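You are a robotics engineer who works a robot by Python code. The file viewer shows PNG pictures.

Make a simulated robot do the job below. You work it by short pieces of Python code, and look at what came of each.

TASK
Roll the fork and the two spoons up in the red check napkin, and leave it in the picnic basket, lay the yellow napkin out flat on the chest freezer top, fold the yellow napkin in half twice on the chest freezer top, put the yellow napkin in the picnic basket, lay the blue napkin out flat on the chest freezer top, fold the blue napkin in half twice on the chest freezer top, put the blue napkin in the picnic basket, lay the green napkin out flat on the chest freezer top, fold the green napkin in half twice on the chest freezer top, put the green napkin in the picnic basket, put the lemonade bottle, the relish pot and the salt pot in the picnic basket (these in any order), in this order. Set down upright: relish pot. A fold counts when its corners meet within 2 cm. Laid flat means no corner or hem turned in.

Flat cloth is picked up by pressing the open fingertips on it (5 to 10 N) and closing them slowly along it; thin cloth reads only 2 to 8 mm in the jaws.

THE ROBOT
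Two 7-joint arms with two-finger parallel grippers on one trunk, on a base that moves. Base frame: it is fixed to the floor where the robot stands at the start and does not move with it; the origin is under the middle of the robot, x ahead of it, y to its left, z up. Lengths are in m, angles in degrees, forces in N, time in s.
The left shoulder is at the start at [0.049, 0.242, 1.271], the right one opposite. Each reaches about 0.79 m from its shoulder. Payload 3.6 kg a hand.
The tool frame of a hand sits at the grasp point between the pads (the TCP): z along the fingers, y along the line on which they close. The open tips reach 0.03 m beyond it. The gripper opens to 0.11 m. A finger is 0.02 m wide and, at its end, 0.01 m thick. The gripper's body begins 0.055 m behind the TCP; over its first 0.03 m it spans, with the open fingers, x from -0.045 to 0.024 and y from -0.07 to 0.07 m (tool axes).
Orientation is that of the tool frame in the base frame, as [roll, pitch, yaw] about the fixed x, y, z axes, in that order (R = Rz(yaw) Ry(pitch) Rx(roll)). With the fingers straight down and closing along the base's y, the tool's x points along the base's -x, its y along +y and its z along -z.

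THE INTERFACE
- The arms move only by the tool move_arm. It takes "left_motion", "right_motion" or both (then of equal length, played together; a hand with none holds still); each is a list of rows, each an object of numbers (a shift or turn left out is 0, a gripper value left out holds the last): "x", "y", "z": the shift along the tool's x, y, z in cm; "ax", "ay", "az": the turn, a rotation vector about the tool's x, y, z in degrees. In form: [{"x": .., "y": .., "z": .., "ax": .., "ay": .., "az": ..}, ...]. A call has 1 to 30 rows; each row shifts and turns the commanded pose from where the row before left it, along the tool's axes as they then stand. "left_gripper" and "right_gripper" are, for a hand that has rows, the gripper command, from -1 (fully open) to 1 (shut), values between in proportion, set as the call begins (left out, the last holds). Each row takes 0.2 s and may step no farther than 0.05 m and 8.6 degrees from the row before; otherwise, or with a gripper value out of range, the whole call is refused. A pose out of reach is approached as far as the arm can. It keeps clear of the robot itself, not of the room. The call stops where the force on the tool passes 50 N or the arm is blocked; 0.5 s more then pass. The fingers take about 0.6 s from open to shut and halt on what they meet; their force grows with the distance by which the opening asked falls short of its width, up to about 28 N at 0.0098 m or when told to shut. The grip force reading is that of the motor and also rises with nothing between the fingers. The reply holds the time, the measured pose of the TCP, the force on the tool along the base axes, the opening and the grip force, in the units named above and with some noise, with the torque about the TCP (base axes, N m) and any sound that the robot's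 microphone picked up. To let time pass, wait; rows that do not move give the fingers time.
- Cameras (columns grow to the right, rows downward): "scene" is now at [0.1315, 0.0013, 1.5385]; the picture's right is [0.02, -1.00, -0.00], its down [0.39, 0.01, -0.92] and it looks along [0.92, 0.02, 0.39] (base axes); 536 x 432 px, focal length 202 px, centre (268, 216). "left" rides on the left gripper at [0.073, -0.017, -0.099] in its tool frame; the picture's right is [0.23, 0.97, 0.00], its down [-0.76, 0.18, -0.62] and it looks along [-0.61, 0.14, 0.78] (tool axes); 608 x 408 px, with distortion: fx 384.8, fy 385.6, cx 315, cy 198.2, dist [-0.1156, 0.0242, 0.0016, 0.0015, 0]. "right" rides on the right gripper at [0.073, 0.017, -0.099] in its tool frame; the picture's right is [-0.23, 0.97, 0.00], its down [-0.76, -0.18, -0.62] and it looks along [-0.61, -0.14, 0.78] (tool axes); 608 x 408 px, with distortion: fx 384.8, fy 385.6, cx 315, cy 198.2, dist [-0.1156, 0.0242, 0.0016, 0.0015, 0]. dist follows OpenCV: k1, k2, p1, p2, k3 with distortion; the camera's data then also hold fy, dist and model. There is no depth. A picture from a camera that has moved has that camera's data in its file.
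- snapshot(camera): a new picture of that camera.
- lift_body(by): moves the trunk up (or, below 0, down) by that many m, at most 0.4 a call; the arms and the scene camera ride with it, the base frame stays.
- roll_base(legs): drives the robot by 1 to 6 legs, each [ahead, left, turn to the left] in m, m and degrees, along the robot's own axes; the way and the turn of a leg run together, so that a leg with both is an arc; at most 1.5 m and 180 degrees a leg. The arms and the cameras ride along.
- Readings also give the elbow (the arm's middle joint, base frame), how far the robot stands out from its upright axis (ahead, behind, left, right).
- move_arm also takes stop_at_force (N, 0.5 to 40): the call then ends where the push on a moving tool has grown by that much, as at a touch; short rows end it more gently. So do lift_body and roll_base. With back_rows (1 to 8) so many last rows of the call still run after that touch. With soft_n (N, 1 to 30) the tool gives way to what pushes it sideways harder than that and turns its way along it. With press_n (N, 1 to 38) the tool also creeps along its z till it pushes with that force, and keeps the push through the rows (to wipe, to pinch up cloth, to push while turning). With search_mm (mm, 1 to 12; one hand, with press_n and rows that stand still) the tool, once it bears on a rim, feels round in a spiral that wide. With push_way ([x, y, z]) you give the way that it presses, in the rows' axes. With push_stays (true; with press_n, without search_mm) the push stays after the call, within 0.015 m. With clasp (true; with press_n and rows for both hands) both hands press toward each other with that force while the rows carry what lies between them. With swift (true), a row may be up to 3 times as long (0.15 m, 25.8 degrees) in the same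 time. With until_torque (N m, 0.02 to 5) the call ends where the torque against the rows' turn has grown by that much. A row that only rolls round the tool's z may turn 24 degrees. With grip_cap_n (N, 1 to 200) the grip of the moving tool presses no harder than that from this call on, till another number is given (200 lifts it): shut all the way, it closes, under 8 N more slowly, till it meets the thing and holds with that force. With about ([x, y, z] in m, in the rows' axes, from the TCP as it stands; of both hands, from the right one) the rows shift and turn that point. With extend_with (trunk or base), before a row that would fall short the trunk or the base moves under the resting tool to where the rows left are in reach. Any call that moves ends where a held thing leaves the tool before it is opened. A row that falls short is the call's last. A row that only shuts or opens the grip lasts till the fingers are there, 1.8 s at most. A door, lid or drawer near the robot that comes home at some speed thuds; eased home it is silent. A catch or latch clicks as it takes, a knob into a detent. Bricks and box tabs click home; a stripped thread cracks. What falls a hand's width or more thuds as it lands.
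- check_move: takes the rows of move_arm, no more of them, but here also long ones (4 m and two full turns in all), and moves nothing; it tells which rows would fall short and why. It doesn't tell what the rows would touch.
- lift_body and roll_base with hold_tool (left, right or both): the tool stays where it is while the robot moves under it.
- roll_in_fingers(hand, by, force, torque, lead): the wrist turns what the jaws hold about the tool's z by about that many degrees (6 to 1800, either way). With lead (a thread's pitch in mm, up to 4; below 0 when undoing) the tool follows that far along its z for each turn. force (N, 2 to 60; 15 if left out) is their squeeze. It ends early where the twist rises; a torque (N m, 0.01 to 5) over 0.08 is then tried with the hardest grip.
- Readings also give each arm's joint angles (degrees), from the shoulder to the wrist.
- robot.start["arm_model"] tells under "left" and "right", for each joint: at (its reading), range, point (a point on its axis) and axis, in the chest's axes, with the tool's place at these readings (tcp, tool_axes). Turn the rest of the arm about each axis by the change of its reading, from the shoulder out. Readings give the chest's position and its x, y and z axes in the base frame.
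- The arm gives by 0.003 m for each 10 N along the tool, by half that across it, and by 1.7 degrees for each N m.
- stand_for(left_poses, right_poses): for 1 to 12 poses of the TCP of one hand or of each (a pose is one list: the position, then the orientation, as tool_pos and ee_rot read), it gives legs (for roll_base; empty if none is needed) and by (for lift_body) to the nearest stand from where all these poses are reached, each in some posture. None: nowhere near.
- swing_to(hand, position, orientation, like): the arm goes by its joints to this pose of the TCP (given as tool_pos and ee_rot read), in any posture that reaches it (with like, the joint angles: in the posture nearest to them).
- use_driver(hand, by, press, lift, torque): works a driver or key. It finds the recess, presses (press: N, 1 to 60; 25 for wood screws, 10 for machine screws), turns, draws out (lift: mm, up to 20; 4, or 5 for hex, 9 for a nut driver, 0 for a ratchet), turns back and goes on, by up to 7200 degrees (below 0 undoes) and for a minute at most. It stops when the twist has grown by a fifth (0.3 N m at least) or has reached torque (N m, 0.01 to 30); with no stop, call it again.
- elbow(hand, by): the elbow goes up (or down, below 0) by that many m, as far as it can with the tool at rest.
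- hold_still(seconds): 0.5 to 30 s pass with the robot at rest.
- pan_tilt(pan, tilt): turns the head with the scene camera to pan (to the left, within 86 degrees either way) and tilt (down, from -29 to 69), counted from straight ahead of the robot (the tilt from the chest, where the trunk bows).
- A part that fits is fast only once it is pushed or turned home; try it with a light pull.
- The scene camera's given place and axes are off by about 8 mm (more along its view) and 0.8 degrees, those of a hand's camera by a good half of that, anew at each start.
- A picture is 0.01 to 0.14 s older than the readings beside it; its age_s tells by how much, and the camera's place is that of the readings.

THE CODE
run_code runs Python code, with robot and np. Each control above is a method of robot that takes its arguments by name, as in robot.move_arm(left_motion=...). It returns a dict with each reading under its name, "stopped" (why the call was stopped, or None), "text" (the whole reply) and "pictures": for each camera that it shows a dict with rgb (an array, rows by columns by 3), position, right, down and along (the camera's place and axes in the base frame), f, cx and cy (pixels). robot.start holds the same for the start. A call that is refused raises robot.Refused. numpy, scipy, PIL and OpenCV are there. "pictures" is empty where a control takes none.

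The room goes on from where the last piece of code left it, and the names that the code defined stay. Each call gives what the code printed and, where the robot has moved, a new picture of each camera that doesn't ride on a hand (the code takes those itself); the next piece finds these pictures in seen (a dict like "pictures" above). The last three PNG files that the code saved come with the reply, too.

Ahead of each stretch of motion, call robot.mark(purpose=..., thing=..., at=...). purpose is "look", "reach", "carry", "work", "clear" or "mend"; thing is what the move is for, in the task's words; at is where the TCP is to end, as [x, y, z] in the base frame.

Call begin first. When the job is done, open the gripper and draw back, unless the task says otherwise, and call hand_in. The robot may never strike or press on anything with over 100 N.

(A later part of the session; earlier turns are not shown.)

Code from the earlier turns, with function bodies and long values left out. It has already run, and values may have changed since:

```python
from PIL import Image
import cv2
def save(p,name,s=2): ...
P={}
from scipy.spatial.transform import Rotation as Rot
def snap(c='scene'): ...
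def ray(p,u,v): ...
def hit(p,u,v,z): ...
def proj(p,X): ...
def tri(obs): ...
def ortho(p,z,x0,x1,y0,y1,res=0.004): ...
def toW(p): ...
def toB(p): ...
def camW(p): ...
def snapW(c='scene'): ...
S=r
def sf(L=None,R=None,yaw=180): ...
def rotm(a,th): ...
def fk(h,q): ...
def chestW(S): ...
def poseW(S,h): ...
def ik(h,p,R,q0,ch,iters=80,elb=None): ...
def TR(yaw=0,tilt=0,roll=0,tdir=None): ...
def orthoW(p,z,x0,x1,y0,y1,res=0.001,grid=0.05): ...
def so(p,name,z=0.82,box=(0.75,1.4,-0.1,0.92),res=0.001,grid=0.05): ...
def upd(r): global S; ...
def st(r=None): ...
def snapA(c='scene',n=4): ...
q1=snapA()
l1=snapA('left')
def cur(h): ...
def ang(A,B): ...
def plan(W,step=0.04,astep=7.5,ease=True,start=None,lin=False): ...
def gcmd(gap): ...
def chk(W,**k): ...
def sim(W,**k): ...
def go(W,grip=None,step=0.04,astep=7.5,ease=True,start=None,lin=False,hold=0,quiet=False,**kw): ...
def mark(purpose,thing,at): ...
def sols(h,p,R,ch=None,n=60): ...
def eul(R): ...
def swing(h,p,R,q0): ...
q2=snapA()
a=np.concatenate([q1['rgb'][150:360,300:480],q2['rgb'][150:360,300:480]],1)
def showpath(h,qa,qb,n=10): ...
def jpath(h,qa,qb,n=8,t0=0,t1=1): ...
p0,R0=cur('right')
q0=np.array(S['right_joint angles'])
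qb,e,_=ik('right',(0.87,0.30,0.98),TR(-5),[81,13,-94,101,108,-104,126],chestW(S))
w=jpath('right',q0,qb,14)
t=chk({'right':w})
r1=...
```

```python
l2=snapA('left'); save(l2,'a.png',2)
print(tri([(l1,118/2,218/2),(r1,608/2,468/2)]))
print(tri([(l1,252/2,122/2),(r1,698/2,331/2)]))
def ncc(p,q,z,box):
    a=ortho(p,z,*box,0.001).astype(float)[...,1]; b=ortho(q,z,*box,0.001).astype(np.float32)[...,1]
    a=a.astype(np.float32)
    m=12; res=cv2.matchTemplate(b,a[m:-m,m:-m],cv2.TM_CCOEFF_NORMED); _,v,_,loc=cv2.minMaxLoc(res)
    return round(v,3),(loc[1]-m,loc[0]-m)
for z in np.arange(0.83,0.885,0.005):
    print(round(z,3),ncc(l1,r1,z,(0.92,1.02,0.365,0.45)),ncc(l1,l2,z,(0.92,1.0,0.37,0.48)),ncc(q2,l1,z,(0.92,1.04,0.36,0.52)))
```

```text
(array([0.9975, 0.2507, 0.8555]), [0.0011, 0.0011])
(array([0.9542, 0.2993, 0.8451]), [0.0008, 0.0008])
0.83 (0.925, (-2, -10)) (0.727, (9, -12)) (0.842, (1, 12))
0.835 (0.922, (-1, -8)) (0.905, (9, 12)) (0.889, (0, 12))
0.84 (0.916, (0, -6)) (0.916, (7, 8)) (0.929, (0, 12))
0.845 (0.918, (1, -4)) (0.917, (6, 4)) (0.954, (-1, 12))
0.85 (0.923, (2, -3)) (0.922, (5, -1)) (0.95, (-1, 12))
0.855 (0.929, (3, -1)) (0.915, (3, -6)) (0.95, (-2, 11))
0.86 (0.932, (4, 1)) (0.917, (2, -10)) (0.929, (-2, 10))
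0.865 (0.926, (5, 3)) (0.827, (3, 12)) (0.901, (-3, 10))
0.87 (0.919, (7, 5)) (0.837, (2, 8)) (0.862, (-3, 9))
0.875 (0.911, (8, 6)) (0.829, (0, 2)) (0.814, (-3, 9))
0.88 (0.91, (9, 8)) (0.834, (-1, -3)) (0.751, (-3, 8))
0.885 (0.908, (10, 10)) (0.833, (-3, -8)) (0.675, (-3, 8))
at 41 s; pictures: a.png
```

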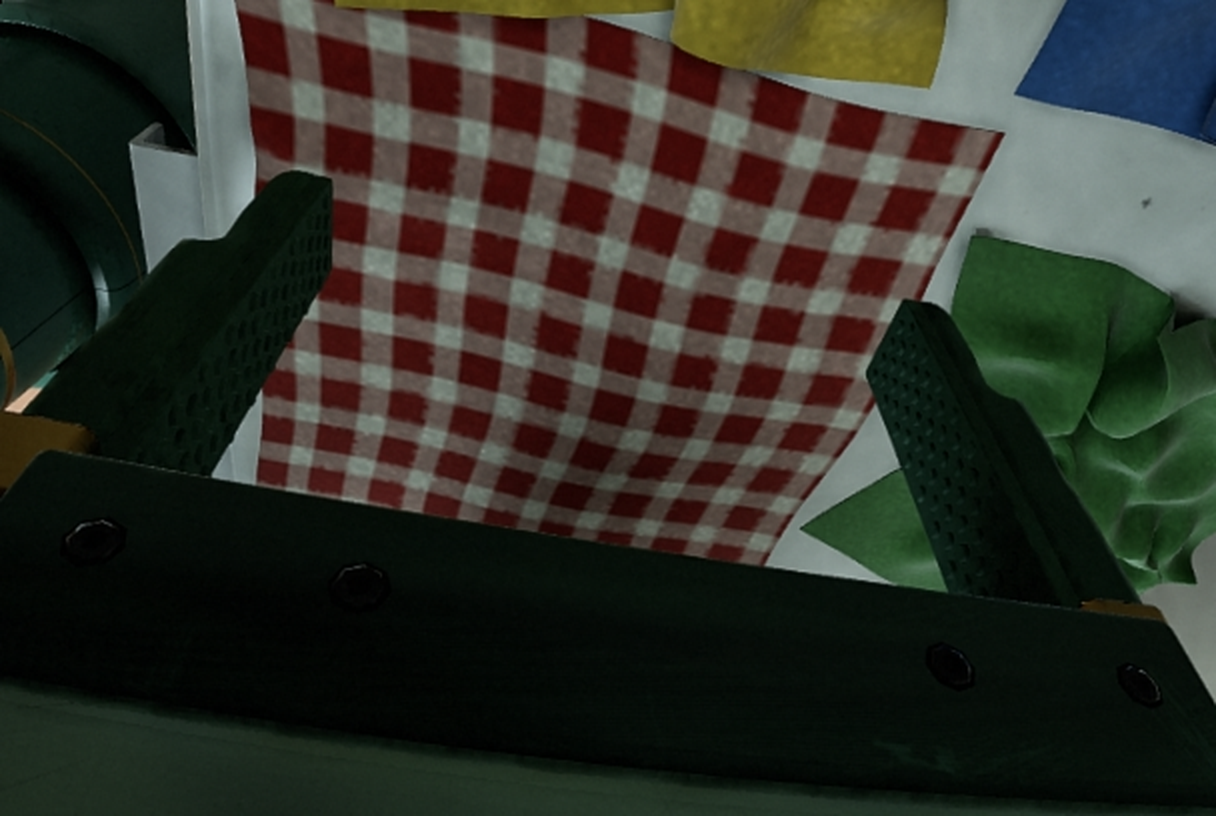

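```python
ZT=0.85
def drawtips(p,h,gap,s=2):
    pp,R=cur(h); im=np.array(Image.fromarray(p['rgb']).resize((p['rgb'].shape[1]*s,p['rgb'].shape[0]*s),Image.LANCZOS))
    for sx in (-1,1):
        for sy in (-1,1):
            for z in (0.03,0.0):
                u,v=(proj(p,pp+R@np.array([sx*0.01,sy*gap/2,z]))[0]+0.5)*s
                cv2.drawMarker(im,(int(u),int(v)),(255,0,255),cv2.MARKER_CROSS,9,1)
    return im
Image.fromarray(np.concatenate([drawtips(r1,'right',0.04)[100:600],drawtips(l2,'left',0.11)[100:600]],0)).save('a.png')
box=(0.74,1.12,0.15,0.68)
Image.fromarray(np.concatenate([orthoW(r1,ZT,*box,0.0007),orthoW(l2,ZT,*box,0.0007)],1)).save('b.png')
so(q2,'c.png',z=ZT,box=(0.72,1.35,-0.1,0.9),res=0.0008)
```

```text
at 41 s; pictures: a.png, b.png, c.png
```

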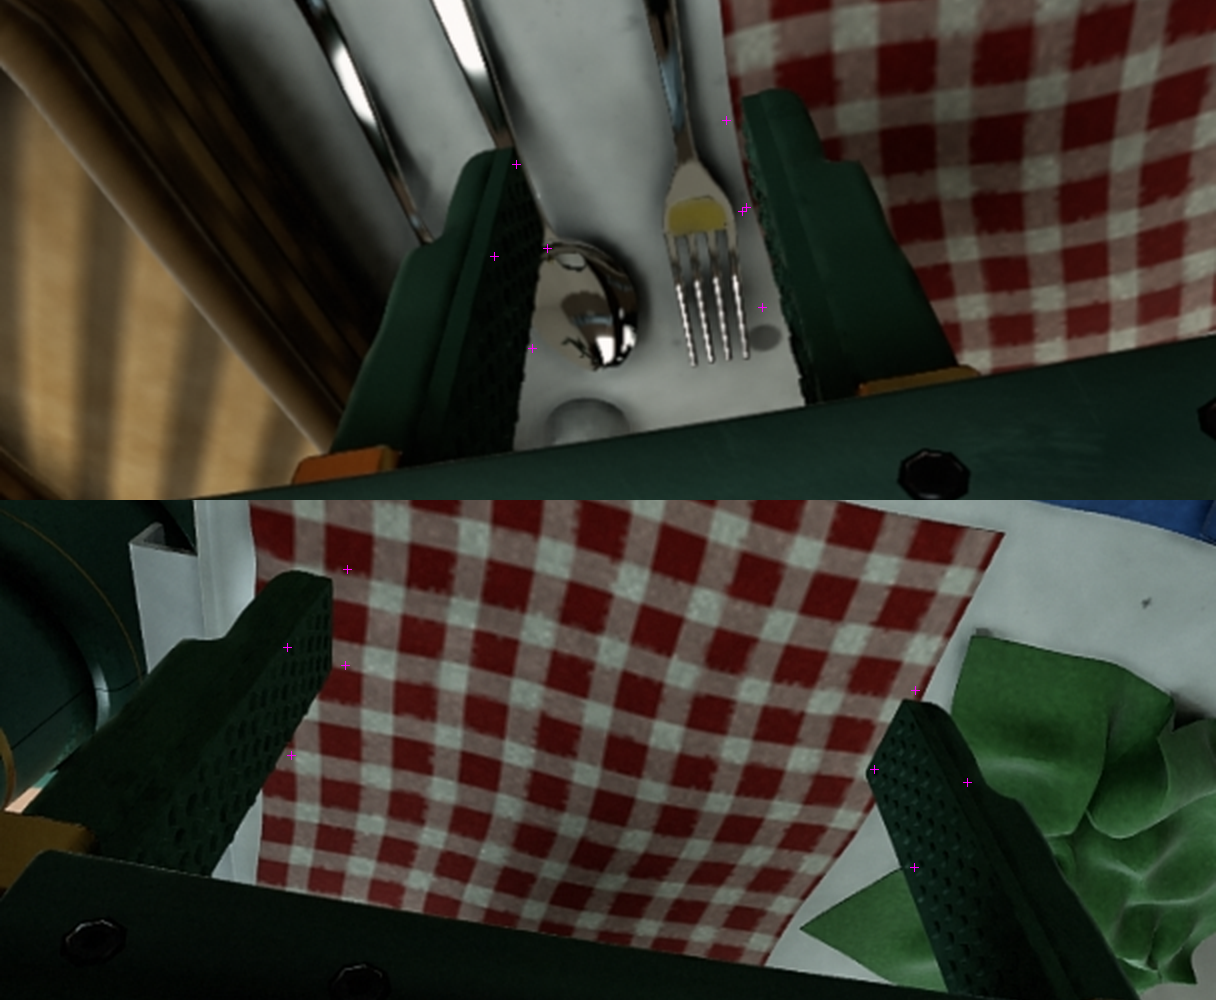

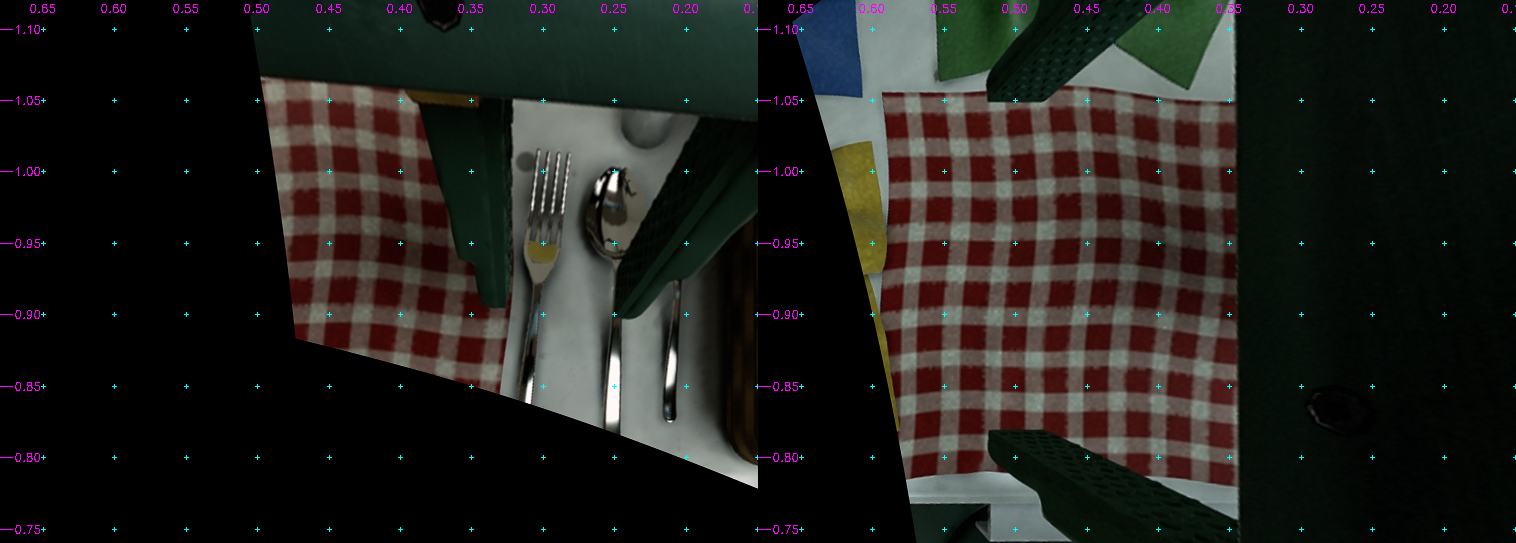

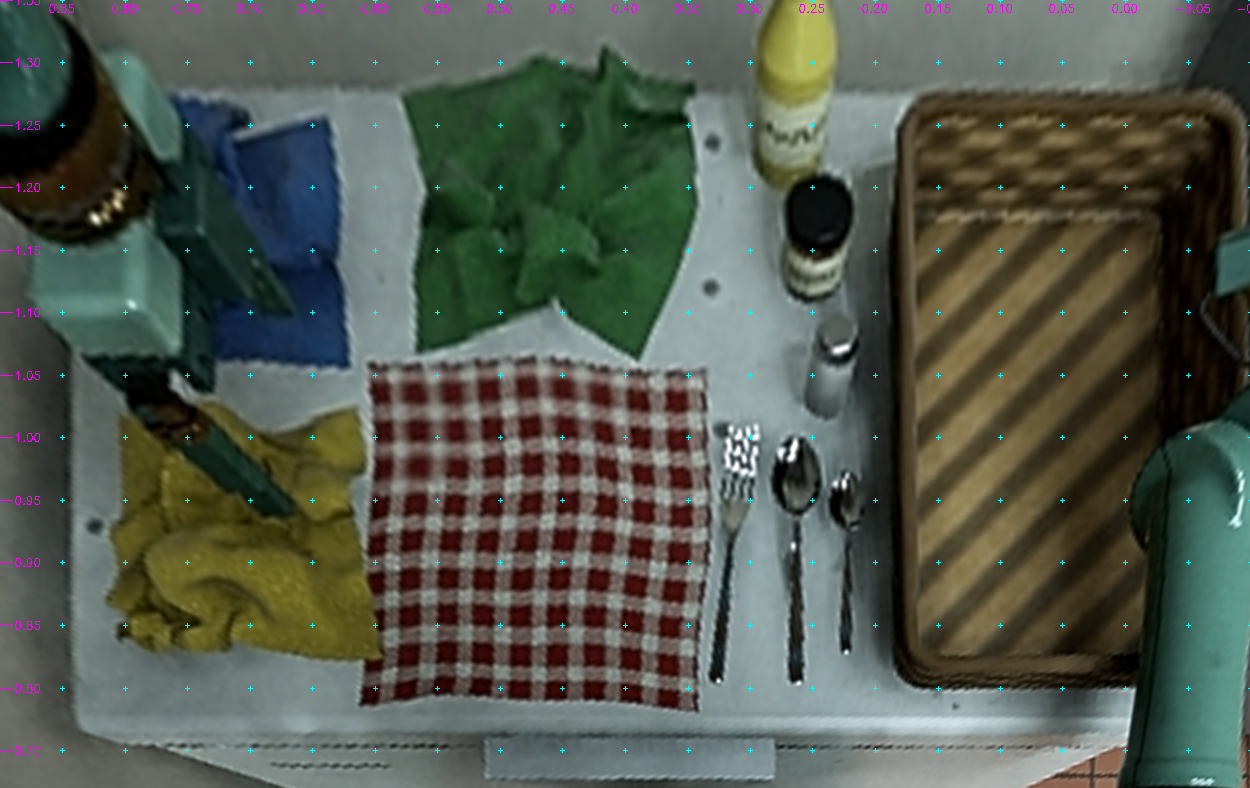

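```python
def zoom(p,u,v,w=40,s=6,gain=1.0):
    im=np.clip(255*(p['rgb']/255.)**0.6*gain,0,255).astype(np.uint8)
    M=np.array([[s,0,-(u-w)*s],[0,s,-(v-w)*s]],float)
    o=cv2.warpAffine(im,M,(2*w*s,2*w*s),flags=cv2.INTER_CUBIC)
    for k in range(-w,w+1):
        if (u+k)%10==0: cv2.line(o,((k+w)*s,0),((k+w)*s,8),(255,0,255),1); cv2.putText(o,str(u+k),((k+w)*s-12,20),0,0.38,(255,0,255),1)
        if (v+k)%10==0: cv2.line(o,(0,(k+w)*s),(8,(k+w)*s),(255,0,255),1); cv2.putText(o,str(v+k),(10,(k+w)*s+4),0,0.38,(255,0,255),1)
    return o
Image.fromarray(np.concatenate([np.concatenate([zoom(P['right'],178,168),zoom(P['right'],478,100),zoom(r1,258,148)],1),np.concatenate([zoom(r1,378,118),zoom(l2,160,112),zoom(l2,448,170)],1)],0)).save('a.png')
```

```text
at 41 s; pictures: a.png
```

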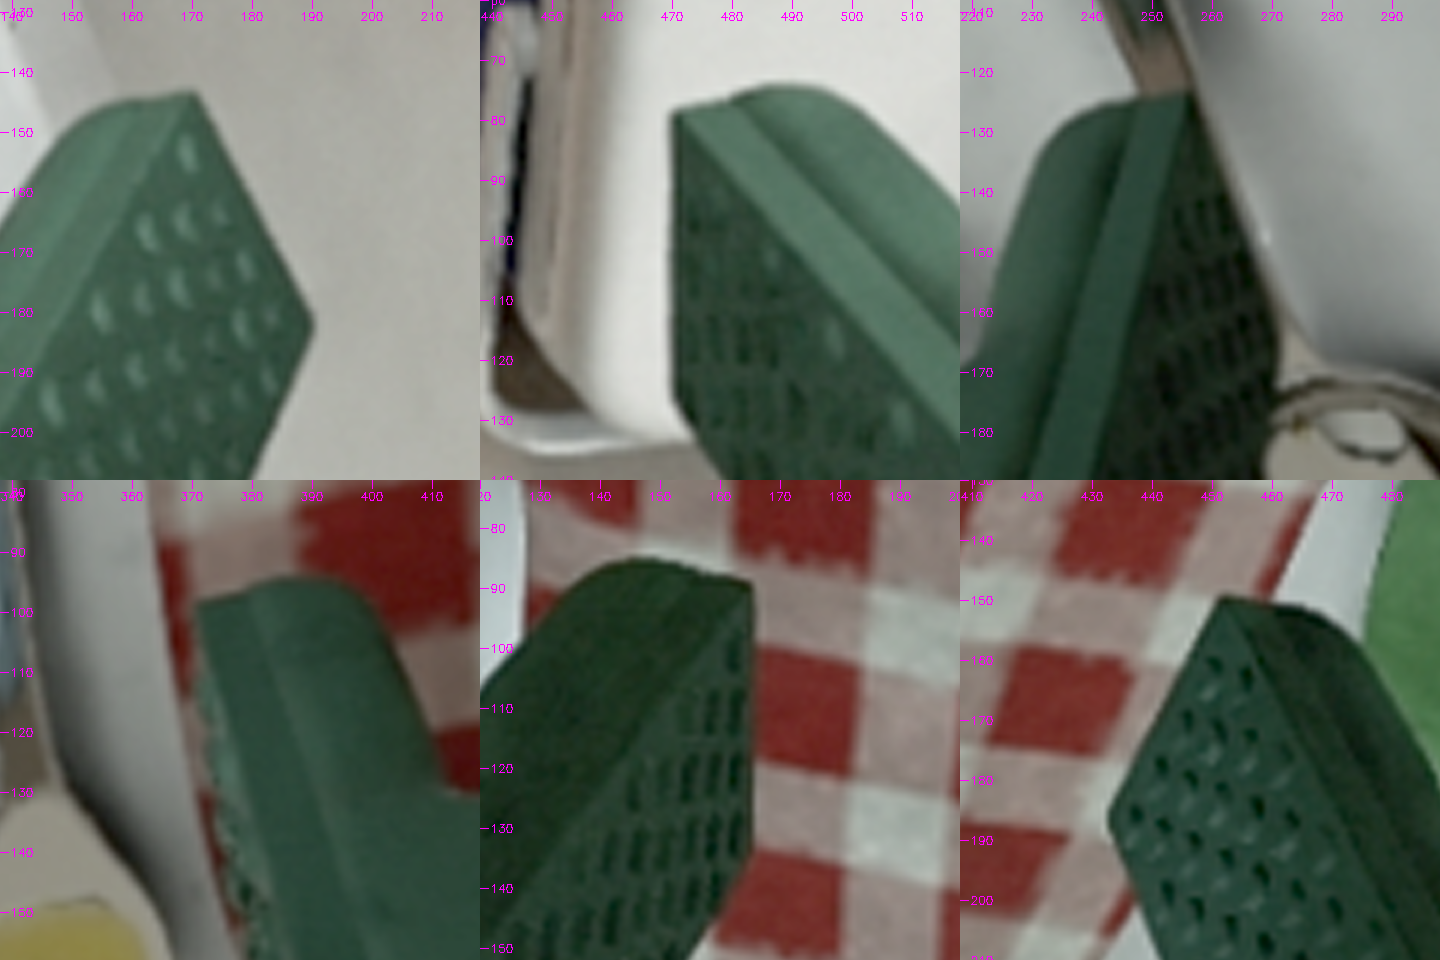

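```python
from scipy.optimize import least_squares
def camtool(p,h):
    pp,R=cur(h); q=dict(p); q['position']=R.T@(p['position']-pp)
    for k in ('right','down','along'): q[k]=R.T@p[k]
    return q
CT={'right':camtool(r1,'right'),'left':camtool(l2,'left')}
obs={'right':[(1,-1,.11,170,143),(-1,-1,.11,190.5,182),(1,1,.11,470,78.5),(-1,1,.11,470,126),(1,-1,.04,256.5,123),(-1,-1,.04,271.5,164),(1,1,.04,370.5,98.5)],
     'left':[(1,-1,.11,165.3,89),(-1,-1,.11,165.3,134.5),(1,1,.11,451.3,149),(-1,1,.11,432.7,186)]}
def adj(q,x):
    q=dict(q); q['position']=q['position']+x[:3]; Rr=Rot.from_rotvec(x[3:6]).as_matrix()
    for k in ('right','down','along'): q[k]=Rr@q[k]
    return q
def res(x):
    out=[]
    for i,h in enumerate(('right','left')):
        q=adj(CT[h],x[6*i:6*i+6])
        for sx,sy,g,u,v in obs[h]: out+=list((proj(q,[sx*x[12],sy*(g/2+x[13]),0.03])[0]-[u,v])/0.5)
        out+=list(x[6*i:6*i+3]/0.004)+list(x[6*i+3:6*i+6]/0.005)
    return out
f=least_squares(res,np.r_[np.zeros(12),0.01,0]); print(f.x,np.round(f.fun,1))
CAL={'right':f.x[:6],'left':f.x[6:12],'scene':np.zeros(6)}
def calib(p,h):
    if h=='scene':
        q=dict(p); Rc=np.stack([p['right'],p['down'],p['along']],1); x=CAL['scene']
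        q['position']=p['position']+Rc@x[:3]; R2=Rc@Rot.from_rotvec(x[3:]).as_matrix()
        q['right'],q['down'],q['along']=R2.T; return q
    t=CT[h]; Rt=np.stack([t['right'],t['down'],t['along']],1); Rw=np.stack([p['right'],p['down'],p['along']],1)
    R=Rw@np.linalg.inv(Rt); x=CAL[h]; q=dict(p); q['position']=p['position']+R@x[:3]
    R2=R@Rot.from_rotvec(x[3:]).as_matrix()@Rt; q['right'],q['down'],q['along']=R2.T; return q
def shot(c='scene',n=3):
    raw=snapA(c,n); q=calib(raw,c); q['raw']=raw; return q
r1c,l1c,l2c=calib(r1,'right'),calib(l1,'left'),calib(l2,'left')
for z in np.arange(0.84,0.865,0.005):
    print(round(z,3),ncc(l1c,r1c,z,(0.92,1.02,0.365,0.45)),ncc(l1c,l2c,z,(0.92,1.0,0.37,0.48)),ncc(q2,l1c,z,(0.92,1.04,0.36,0.52)))
for nm,uvs in {'fork':[(645,10),(668,150),(686,258),(720,462)],'spoon':[(410,10),(455,125),(497,235),(608,468)],'tea':[(298,72),(355,195),(422,330)]}.items():
    print(nm,[hit(r1c,u/2,v/2,0.854)[:2] for u,v in uvs])
```

```text
[-0.0051 -0.0024  0.0024 -0.0021 -0.002   0.0011  0.0022  0.0019 -0.0008 -0.0013  0.0012  0.0011  0.0095  0.001 ] [ 0.6 -0.3 -0.2 -0.8  0.2 -0.1 -0.  -0.  -0.1 -0.2 -0.   1.7 -0.4 -0.3 -1.3 -0.6  0.6 -0.4 -0.4  0.2  0.2  0.7 -0.4 -0.8  0.4  0.1 -0.2 -0.   0.5  0.5 -0.2
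 -0.3  0.2  0.2]
0.84 (0.931, (-7, -1)) (0.917, (3, 8)) (0.934, (2, 11))
0.845 (0.929, (-6, 1)) (0.917, (2, 4)) (0.951, (1, 10))
0.85 (0.928, (-4, 3)) (0.916, (1, -1)) (0.95, (1, 9))
0.855 (0.927, (-3, 4)) (0.917, (-1, -6)) (0.952, (0, 9))
0.86 (0.929, (-2, 6)) (0.92, (-2, -10)) (0.936, (0, 8))
0.865 (0.921, (-1, 8)) (0.84, (-1, 12)) (0.906, (-1, 8))
fork [array([0.8461, 0.3115]), array([0.886 , 0.3063]), array([0.9227, 0.3018]), array([1.0144, 0.2908])]
spoon [array([0.8254, 0.2512]), array([0.8589, 0.2494]), array([0.8958, 0.2469]), array([1.0035, 0.2475])]
tea [array([0.8294, 0.2133]), array([0.8686, 0.2103]), array([0.9207, 0.2073])]
at 41 s; pictures: none, as the robot has not moved
```

```python
mark('reach','fork',(0.892,0.304,0.88))
go({'right':[((0.892,0.304,0.92),TR(-7)),((0.892,0.304,0.893),None)]},grip={'right':0.024},step=0.03)
r=shot('right'); Image.fromarray(drawtips(r,'right',S['right_finger_gap'])).save('a.png')
```

```text
>> ["right joints allow a turn about the tool's z of: [60.0, -290.0]", 'stops so far: 1']
t 42.9 stopped None | base [0.4789 0.2964] 0.3 chest [0.5115 0.2971 1.2724] pitch 4.7 out [0.51, 0.31, 0.55, 0.32]
  left [0.9206 0.5796 1.0193] z [-0.  0. -1.] y [ 1.  0. -0.] F [ 0.2 -0.2 -0.3] gap 0.11 g 0.0 elb [0.72 0.78 1.26] q [  93   56 -100  108  115  -96   -9]
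  right [0.8923 0.3034 0.8926] z [-0.01 -0.01 -1.  ] y [ 0.12  0.99 -0.01] F [ 0.   0.  -0.1] gap 0.0239 g 0.1 elb [0.84 0.04 1.19] q [  82    8 -109   87  101  -83  114]
at 43 s; pictures: scene, a.png
```

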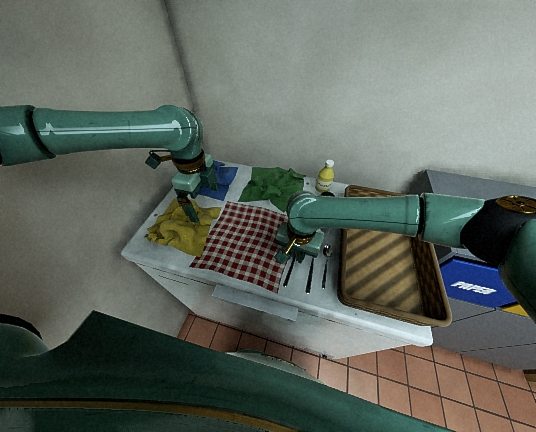

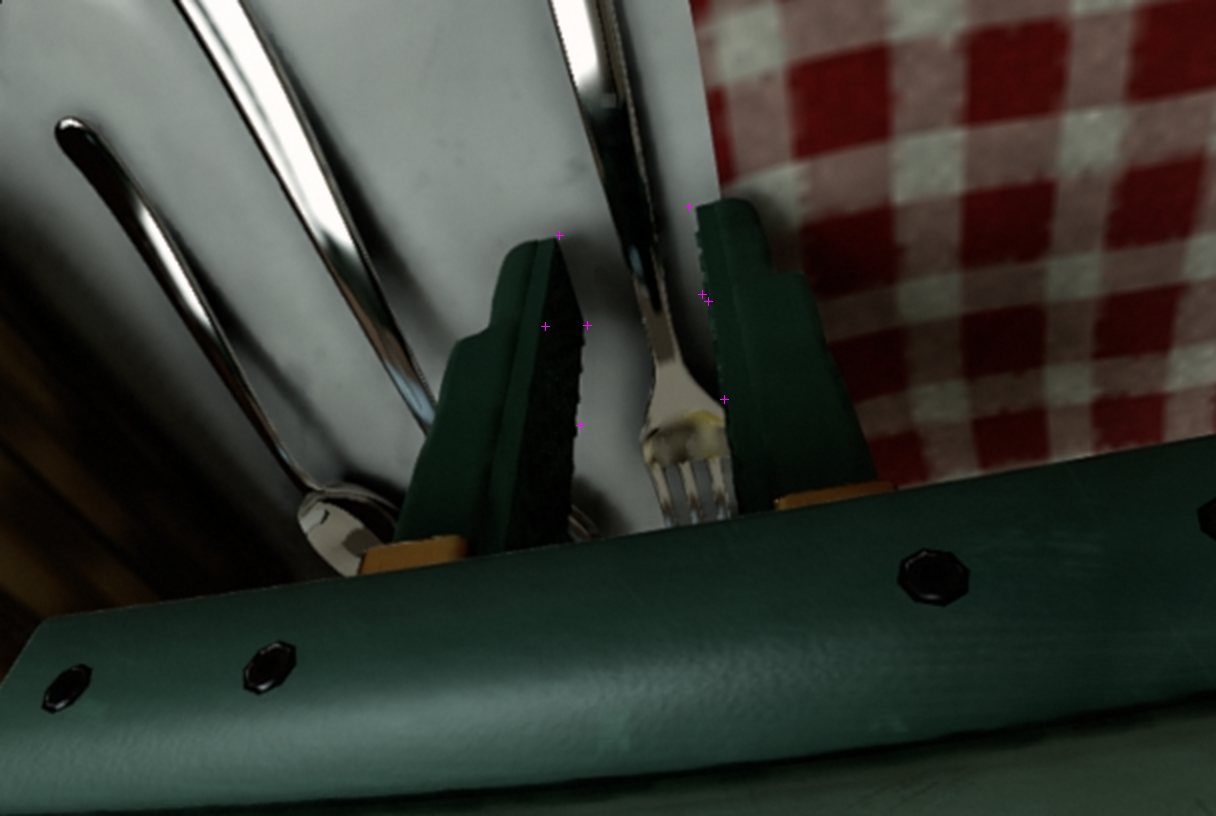

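```python
go({'right':[((0.892,0.3025,0.872),None)]},step=0.004,ease=False,stop_at_force=3)
print(S['text'][-300:])
r=shot('right'); save(r,'a.png',2)
```

```text
>> ["right joints allow a turn about the tool's z of: [60.0, -280.0]", 'stops so far: 1', "stopped in row 5 (right hand): the force on the tool changed by as much as was asked; the commanded pose now lies on the row's line, as far along as the tool got"]
  !! right off by [-0.0004  0.0009  0.0102]
t 44.4 stopped stopped in row 5 (right hand): the force on the tool changed by as much as was asked; the commanded pose now lies on the row's line, as far along as the tool got | base [0.4789 0.2964] 0.3 chest [0.5112 0.2971 1.2724] pitch 4.7 out [0.51, 0.31, 0.55, 0.32]
  left [0.9204 0.5796 1.0193] z [-0.  0. -1.] y [ 1.  0. -0.] F [ 0.2 -0.2  0. ] gap 0.11 g 0.1 elb [0.72 0.78 1.26] q [  93   56 -100  108  115  -96   -9]
  right [0.8916 0.3034 0.8822] z [-0.01 -0.01 -1.  ] y [ 0.12  0.99 -0.01] F [ 0.1 -0.3  0.1] gap 0.0239 g 0.0 elb [0.83 0.04 1.18] q [  80    8 -109   86  100  -82  114]
st axes: [[-0.0998, -0.9916, -0.0818], [0.995, -0.1002, -0.0001], [-0.0081, -0.0814, 0.9967]]
head pan, tilt: [15.1, 52.1]
stops so far: 1
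stopped in row 5 (right hand): the force on the tool changed by as much as was asked; the commanded pose now lies on the row's line, as far along as the tool got
at 44 s; pictures: scene, a.png
```

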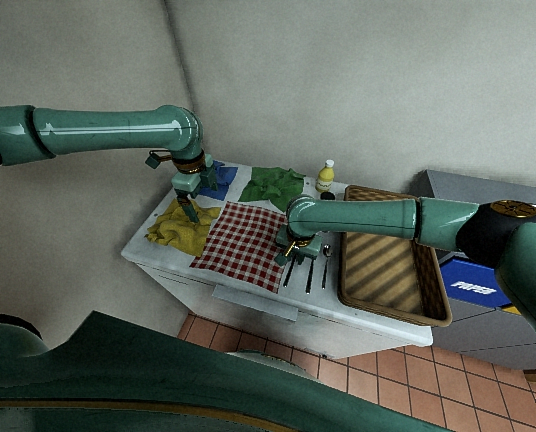

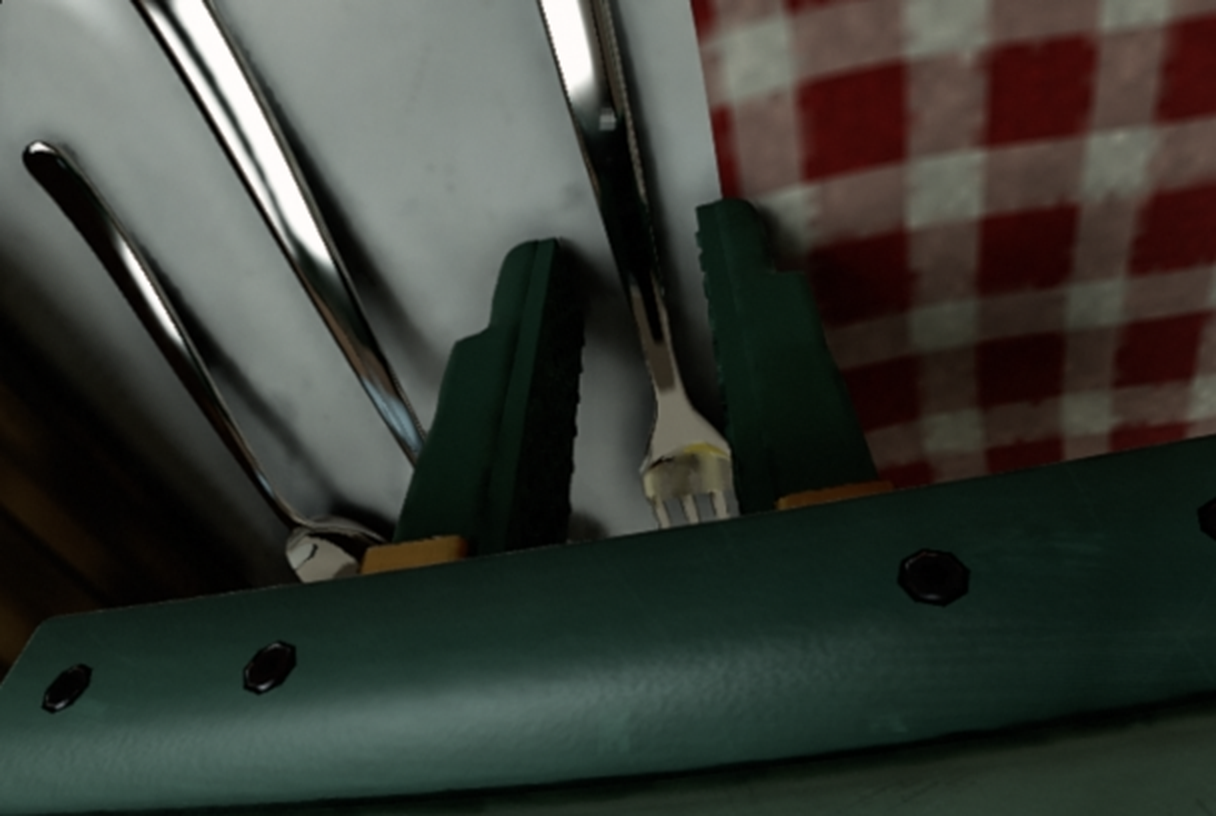

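```python
rA=r
def grip(g,rows=1,quiet=False,**kw):
    a={}
    for h,v in g.items(): a[h+'_motion']=[{'x':0.0}]*rows; a[h+'_gripper']=gcmd(v)
    upd(robot.move_arm(**a,**kw))
    if not quiet: st()
print(tri([(rA,38/2,145/2),(r1c,298/2,72/2)]),tri([(rA,297/2,522/2),(r1c,430/2,343/2)]))
print('spoon',[hit(rA,u/2,v/2,0.861) for u,v in [(175,10),(290,200),(420,440)]],[hit(r1c,u/2,v/2,0.861) for u,v in [(410,10),(455,125),(497,235)]])
print('tea',[hit(rA,u/2,v/2,0.858) for u,v in [(120,255),(200,390),(297,522)]])
W={'right':[((0.89,0.32,0.93),TR(5)),((0.878,0.42,0.93),TR(75)),((0.874,0.442,0.90),TR(90))]}
t=chk(W); sim(W)
if 'every row' in t:
    grip({'right':0},grip_cap_n=20)
    mark('carry','fork',(0.874,0.442,0.885))
    go(W)
    r=shot('right'); save(r,'a.png',2); l=shot('left'); save(l,'b.png',2)
```

```text
(array([0.8294, 0.2133, 0.8541]), [0.0, 0.0]) (array([0.9197, 0.2125, 0.8646]), [0.001, 0.001])
spoon [array([0.8218, 0.2558, 0.861 ]), array([0.8543, 0.255 , 0.861 ]), array([0.9091, 0.2493, 0.861 ])] [array([0.8247, 0.2534, 0.861 ]), array([0.8571, 0.2516, 0.861 ]), array([0.8928, 0.2491, 0.861 ])]
tea [array([0.8519, 0.2161, 0.858 ]), array([0.8833, 0.2099, 0.858 ]), array([0.924 , 0.2058, 0.858 ])]
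rows 14 | every row is in reach
right err 0.0 q [ 73. -16. -99.  61. 101. -93.  19.] elb [0.8  0.17 1.16]
t 46.2 stopped None | base [0.4789 0.2964] 0.3 chest [0.5113 0.2971 1.2724] pitch 4.7 out [0.51, 0.31, 0.55, 0.32]
  left [0.9205 0.5796 1.0193] z [-0.  0. -1.] y [ 1.  0. -0.] F [-0.1 -0.1 -0.2] gap 0.11 g 0.0 elb [0.72 0.78 1.26] q [  93   56 -100  108  115  -96   -9]
  right [0.8921 0.3028 0.8818] z [-0.01 -0.   -1.  ] y [ 0.12  0.99 -0.01] F [-0.1  0.2  1. ] gap 0.0069 g 17.2 elb [0.83 0.04 1.18] q [  80    8 -109   86  100  -82  114]
  >> ["right joints allow a turn about the tool's z of: [160.0, -190.0]", 'stops so far: 1']
t 49.5 stopped None | base [0.4789 0.2964] 0.2 chest [0.5114 0.2971 1.2724] pitch 4.7 out [0.51, 0.31, 0.55, 0.31]
  left [0.9206 0.5796 1.0194] z [-0.  0. -1.] y [ 1.  0. -0.] F [ 0.3 -0.1 -0.4] gap 0.11 g 0.1 elb [0.72 0.78 1.26] q [  93   56 -100  108  115  -96   -9]
  right [0.8742 0.4424 0.8993] z [ 0.  0. -1.] y [-1.    0.01 -0.  ] F [ 0.2 -0.4 -0.5] gap 0.0069 g 17.0 elb [0.8  0.17 1.16] q [ 73 -16 -99  62 100 -93  19]
at 49 s; pictures: scene, a.png, b.png
```

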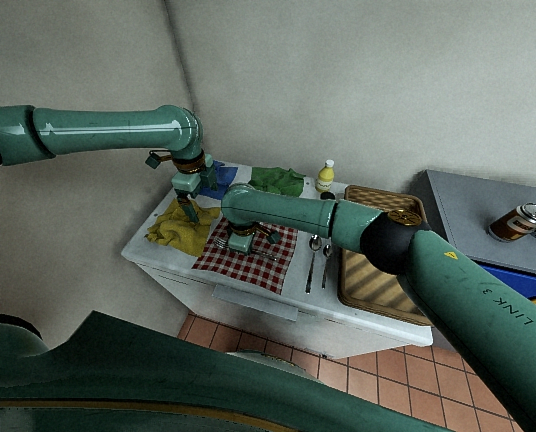

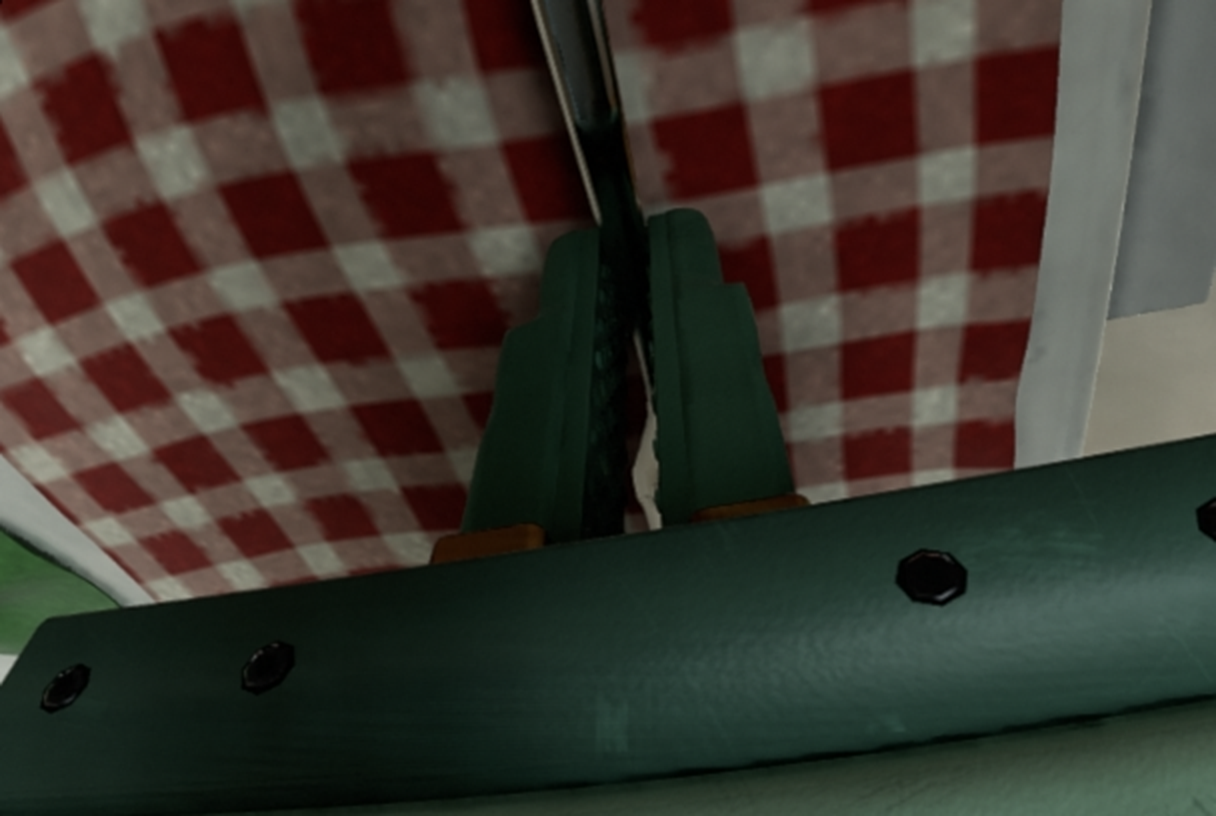

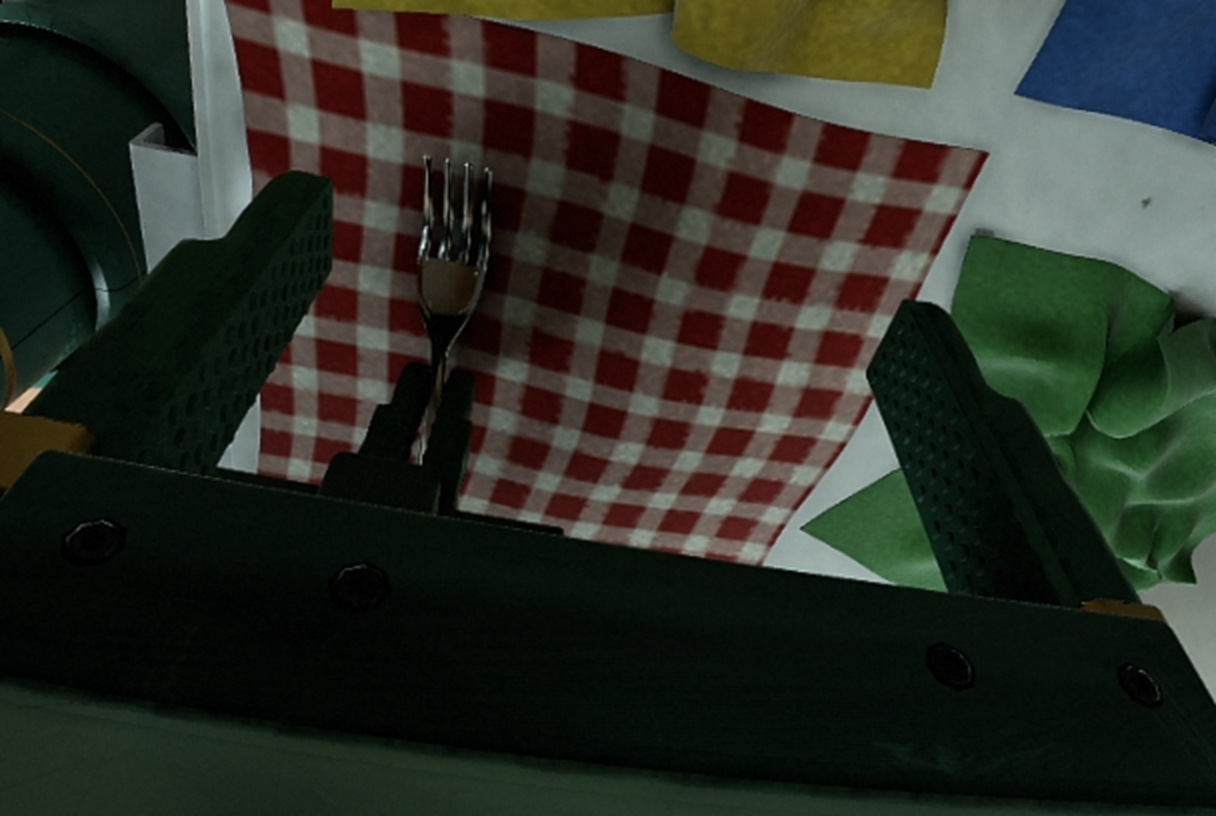

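```python
l3=l
go({'right':[((0.874,0.440,0.8855),None)]},step=0.01,quiet=True)
mark('clear','fork',(0.874,0.44,0.92))
grip({'right':0.022},quiet=True)
mark('reach','large spoon',(0.892,0.2505,0.884))
go({'right':[((0.874,0.43,0.925),TR(85)),((0.885,0.28,0.94),TR(10)),((0.892,0.2505,0.91),TR(-3))]},grip={'right':0.026})
r=shot('right'); Image.fromarray(drawtips(r,'right',S['right_finger_gap'])).save('a.png')
l=shot('left'); so(l,'b.png',ZT+0.003,(0.74,1.1,0.3,0.66),0.0005)
```

```text
>> ["right joints allow a turn about the tool's z of: [160.0, -190.0]", 'stops so far: 1']
  >> ["right joints allow a turn about the tool's z of: [60.0, -280.0]", 'stops so far: 1']
t 54.1 stopped None | base [0.4789 0.2964] 0.3 chest [0.5114 0.2972 1.2724] pitch 4.7 out [0.51, 0.31, 0.55, 0.38]
  left [0.9204 0.5797 1.0193] z [-0.  0. -1.] y [ 1.  0. -0.] F [ 0.1  0.  -0.5] gap 0.11 g 0.0 elb [0.72 0.78 1.26] q [  93   56 -100  108  115  -96   -9]
  right [0.8924 0.2501 0.9097] z [-0.01  0.   -1.  ] y [0.05 1.   0.  ] F [-0.   0.1 -0.6] gap 0.026 g 0.0 elb [ 0.83 -0.01  1.2 ] q [  83   19 -107   96  100  -84  110]
at 54 s; pictures: scene, a.png, b.png
```

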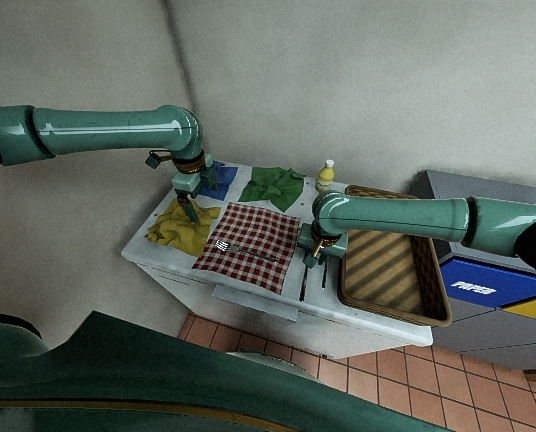

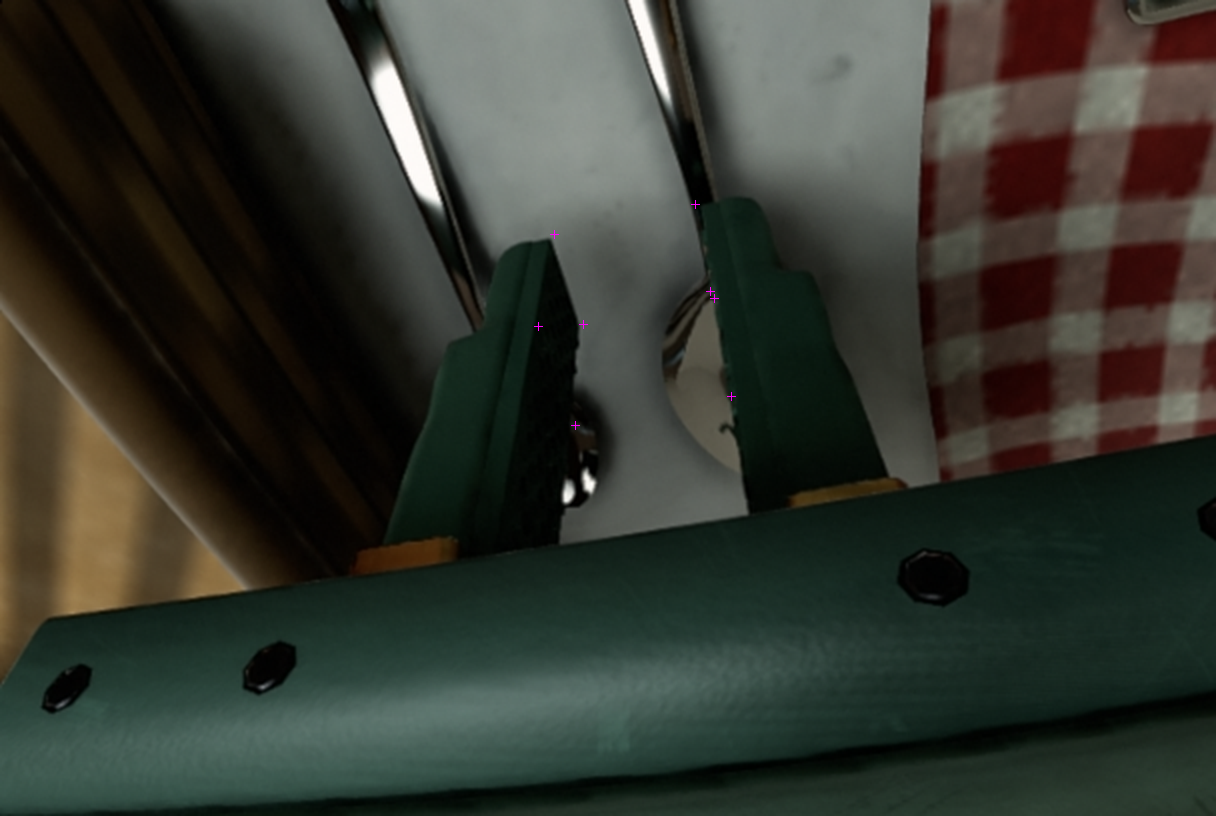

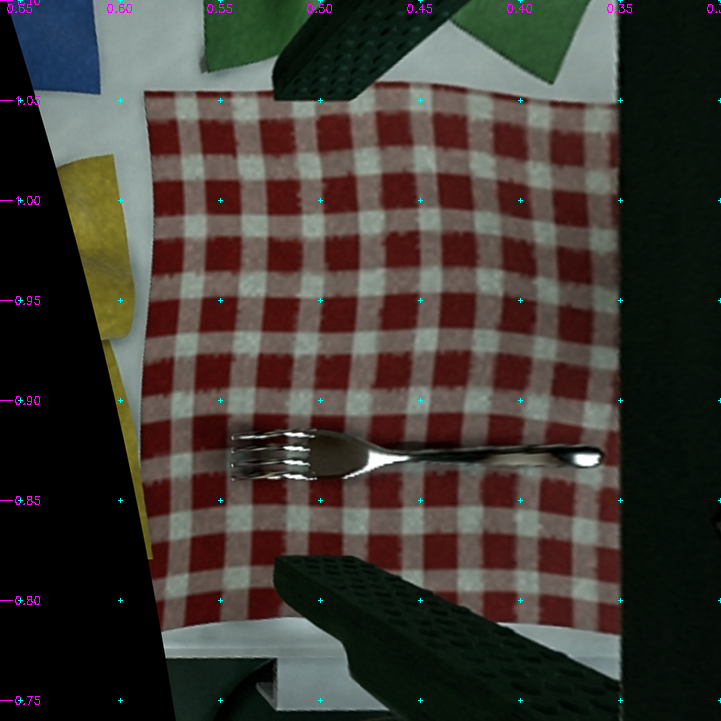

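```python
rB=r
print([hit(rB,u/2,v/2,0.862) for u,v in [(650,10),(700,180)]],[hit(rB,u/2,v/2,0.860) for u,v in [(352,10),(420,180),(478,320)]])
go({'right':[((0.892,0.2510,0.885),None)]},step=0.015,quiet=True)
grip({'right':0})
if S['right_finger_gap']>0.003:
    mark('carry','large spoon',(0.861,0.447,0.895))
    go({'right':[((0.89,0.27,0.935),TR(5)),((0.866,0.425,0.935),TR(75)),((0.861,0.447,0.905),TR(90))]})
    r=shot('right'); save(r,'a.png',2); l=shot('left'); save(l,'b.png',2)
```

```text
[array([0.853, 0.264, 0.862]), array([0.8864, 0.2653, 0.862 ])] [array([0.8376, 0.2128, 0.86  ]), array([0.8713, 0.2112, 0.86  ]), array([0.9057, 0.2097, 0.86  ])]
  >> ["right joints allow a turn about the tool's z of: [60.0, -280.0]", 'stops so far: 1']
  !! right off by [-0.0002  0.004   0.0111]
t 56.7 stopped None | base [0.4789 0.2963] 0.2 chest [0.5097 0.2972 1.2729] pitch 4.6 out [0.51, 0.31, 0.55, 0.38]
  left [0.919  0.5797 1.02  ] z [-0.  0. -1.] y [ 1.  0. -0.] F [ 0.1  0.1 -0.2] gap 0.11 g 0.0 elb [0.72 0.78 1.26] q [  93   56 -100  108  115  -96   -9]
  right [0.8923 0.2526 0.8976] z [ 0.01  0.   -1.  ] y [0.05 1.   0.  ] F [-1.3 -1.1 29.3] gap 0.0 g 13.0 elb [ 0.83 -0.01  1.19] q [  81   18 -107   95   98  -83  109]
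at 57 s; pictures: scene
```

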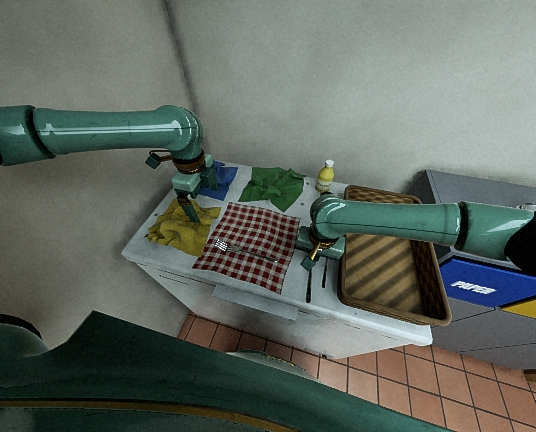

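```python
mark('mend','large spoon',(0.892,0.255,0.915))
upd(robot.move_arm(right_motion=[{'z':-1.6},{'z':-1.4}],right_gripper=gcmd(0.0)))
grip({'right':0.03})
r=shot('right'); Image.fromarray(drawtips(r,'right',S['right_finger_gap'])).save('a.png')
so(r,'b.png',0.862,(0.78,1.02,0.15,0.36),0.0003,0.01*2)
```

```text
t 58.3 stopped None | base [0.4789 0.2964] 0.3 chest [0.5112 0.2971 1.2727] pitch 4.7 out [0.51, 0.31, 0.55, 0.38]
  left [0.9204 0.5796 1.0196] z [-0.  0. -1.] y [ 1.  0. -0.] F [ 0.2  0.1 -0.1] gap 0.11 g 0.0 elb [0.72 0.78 1.26] q [  93   56 -100  108  115  -96   -9]
  right [0.8916 0.2512 0.9154] z [-0. -0. -1.] y [ 0.05  1.   -0.  ] F [ 0.  -0.2 -0.3] gap 0.03 g 0.1 elb [ 0.83 -0.01  1.21] q [  84   18 -107   97  101  -85  111]
at 58 s; pictures: scene, a.png, b.png
```

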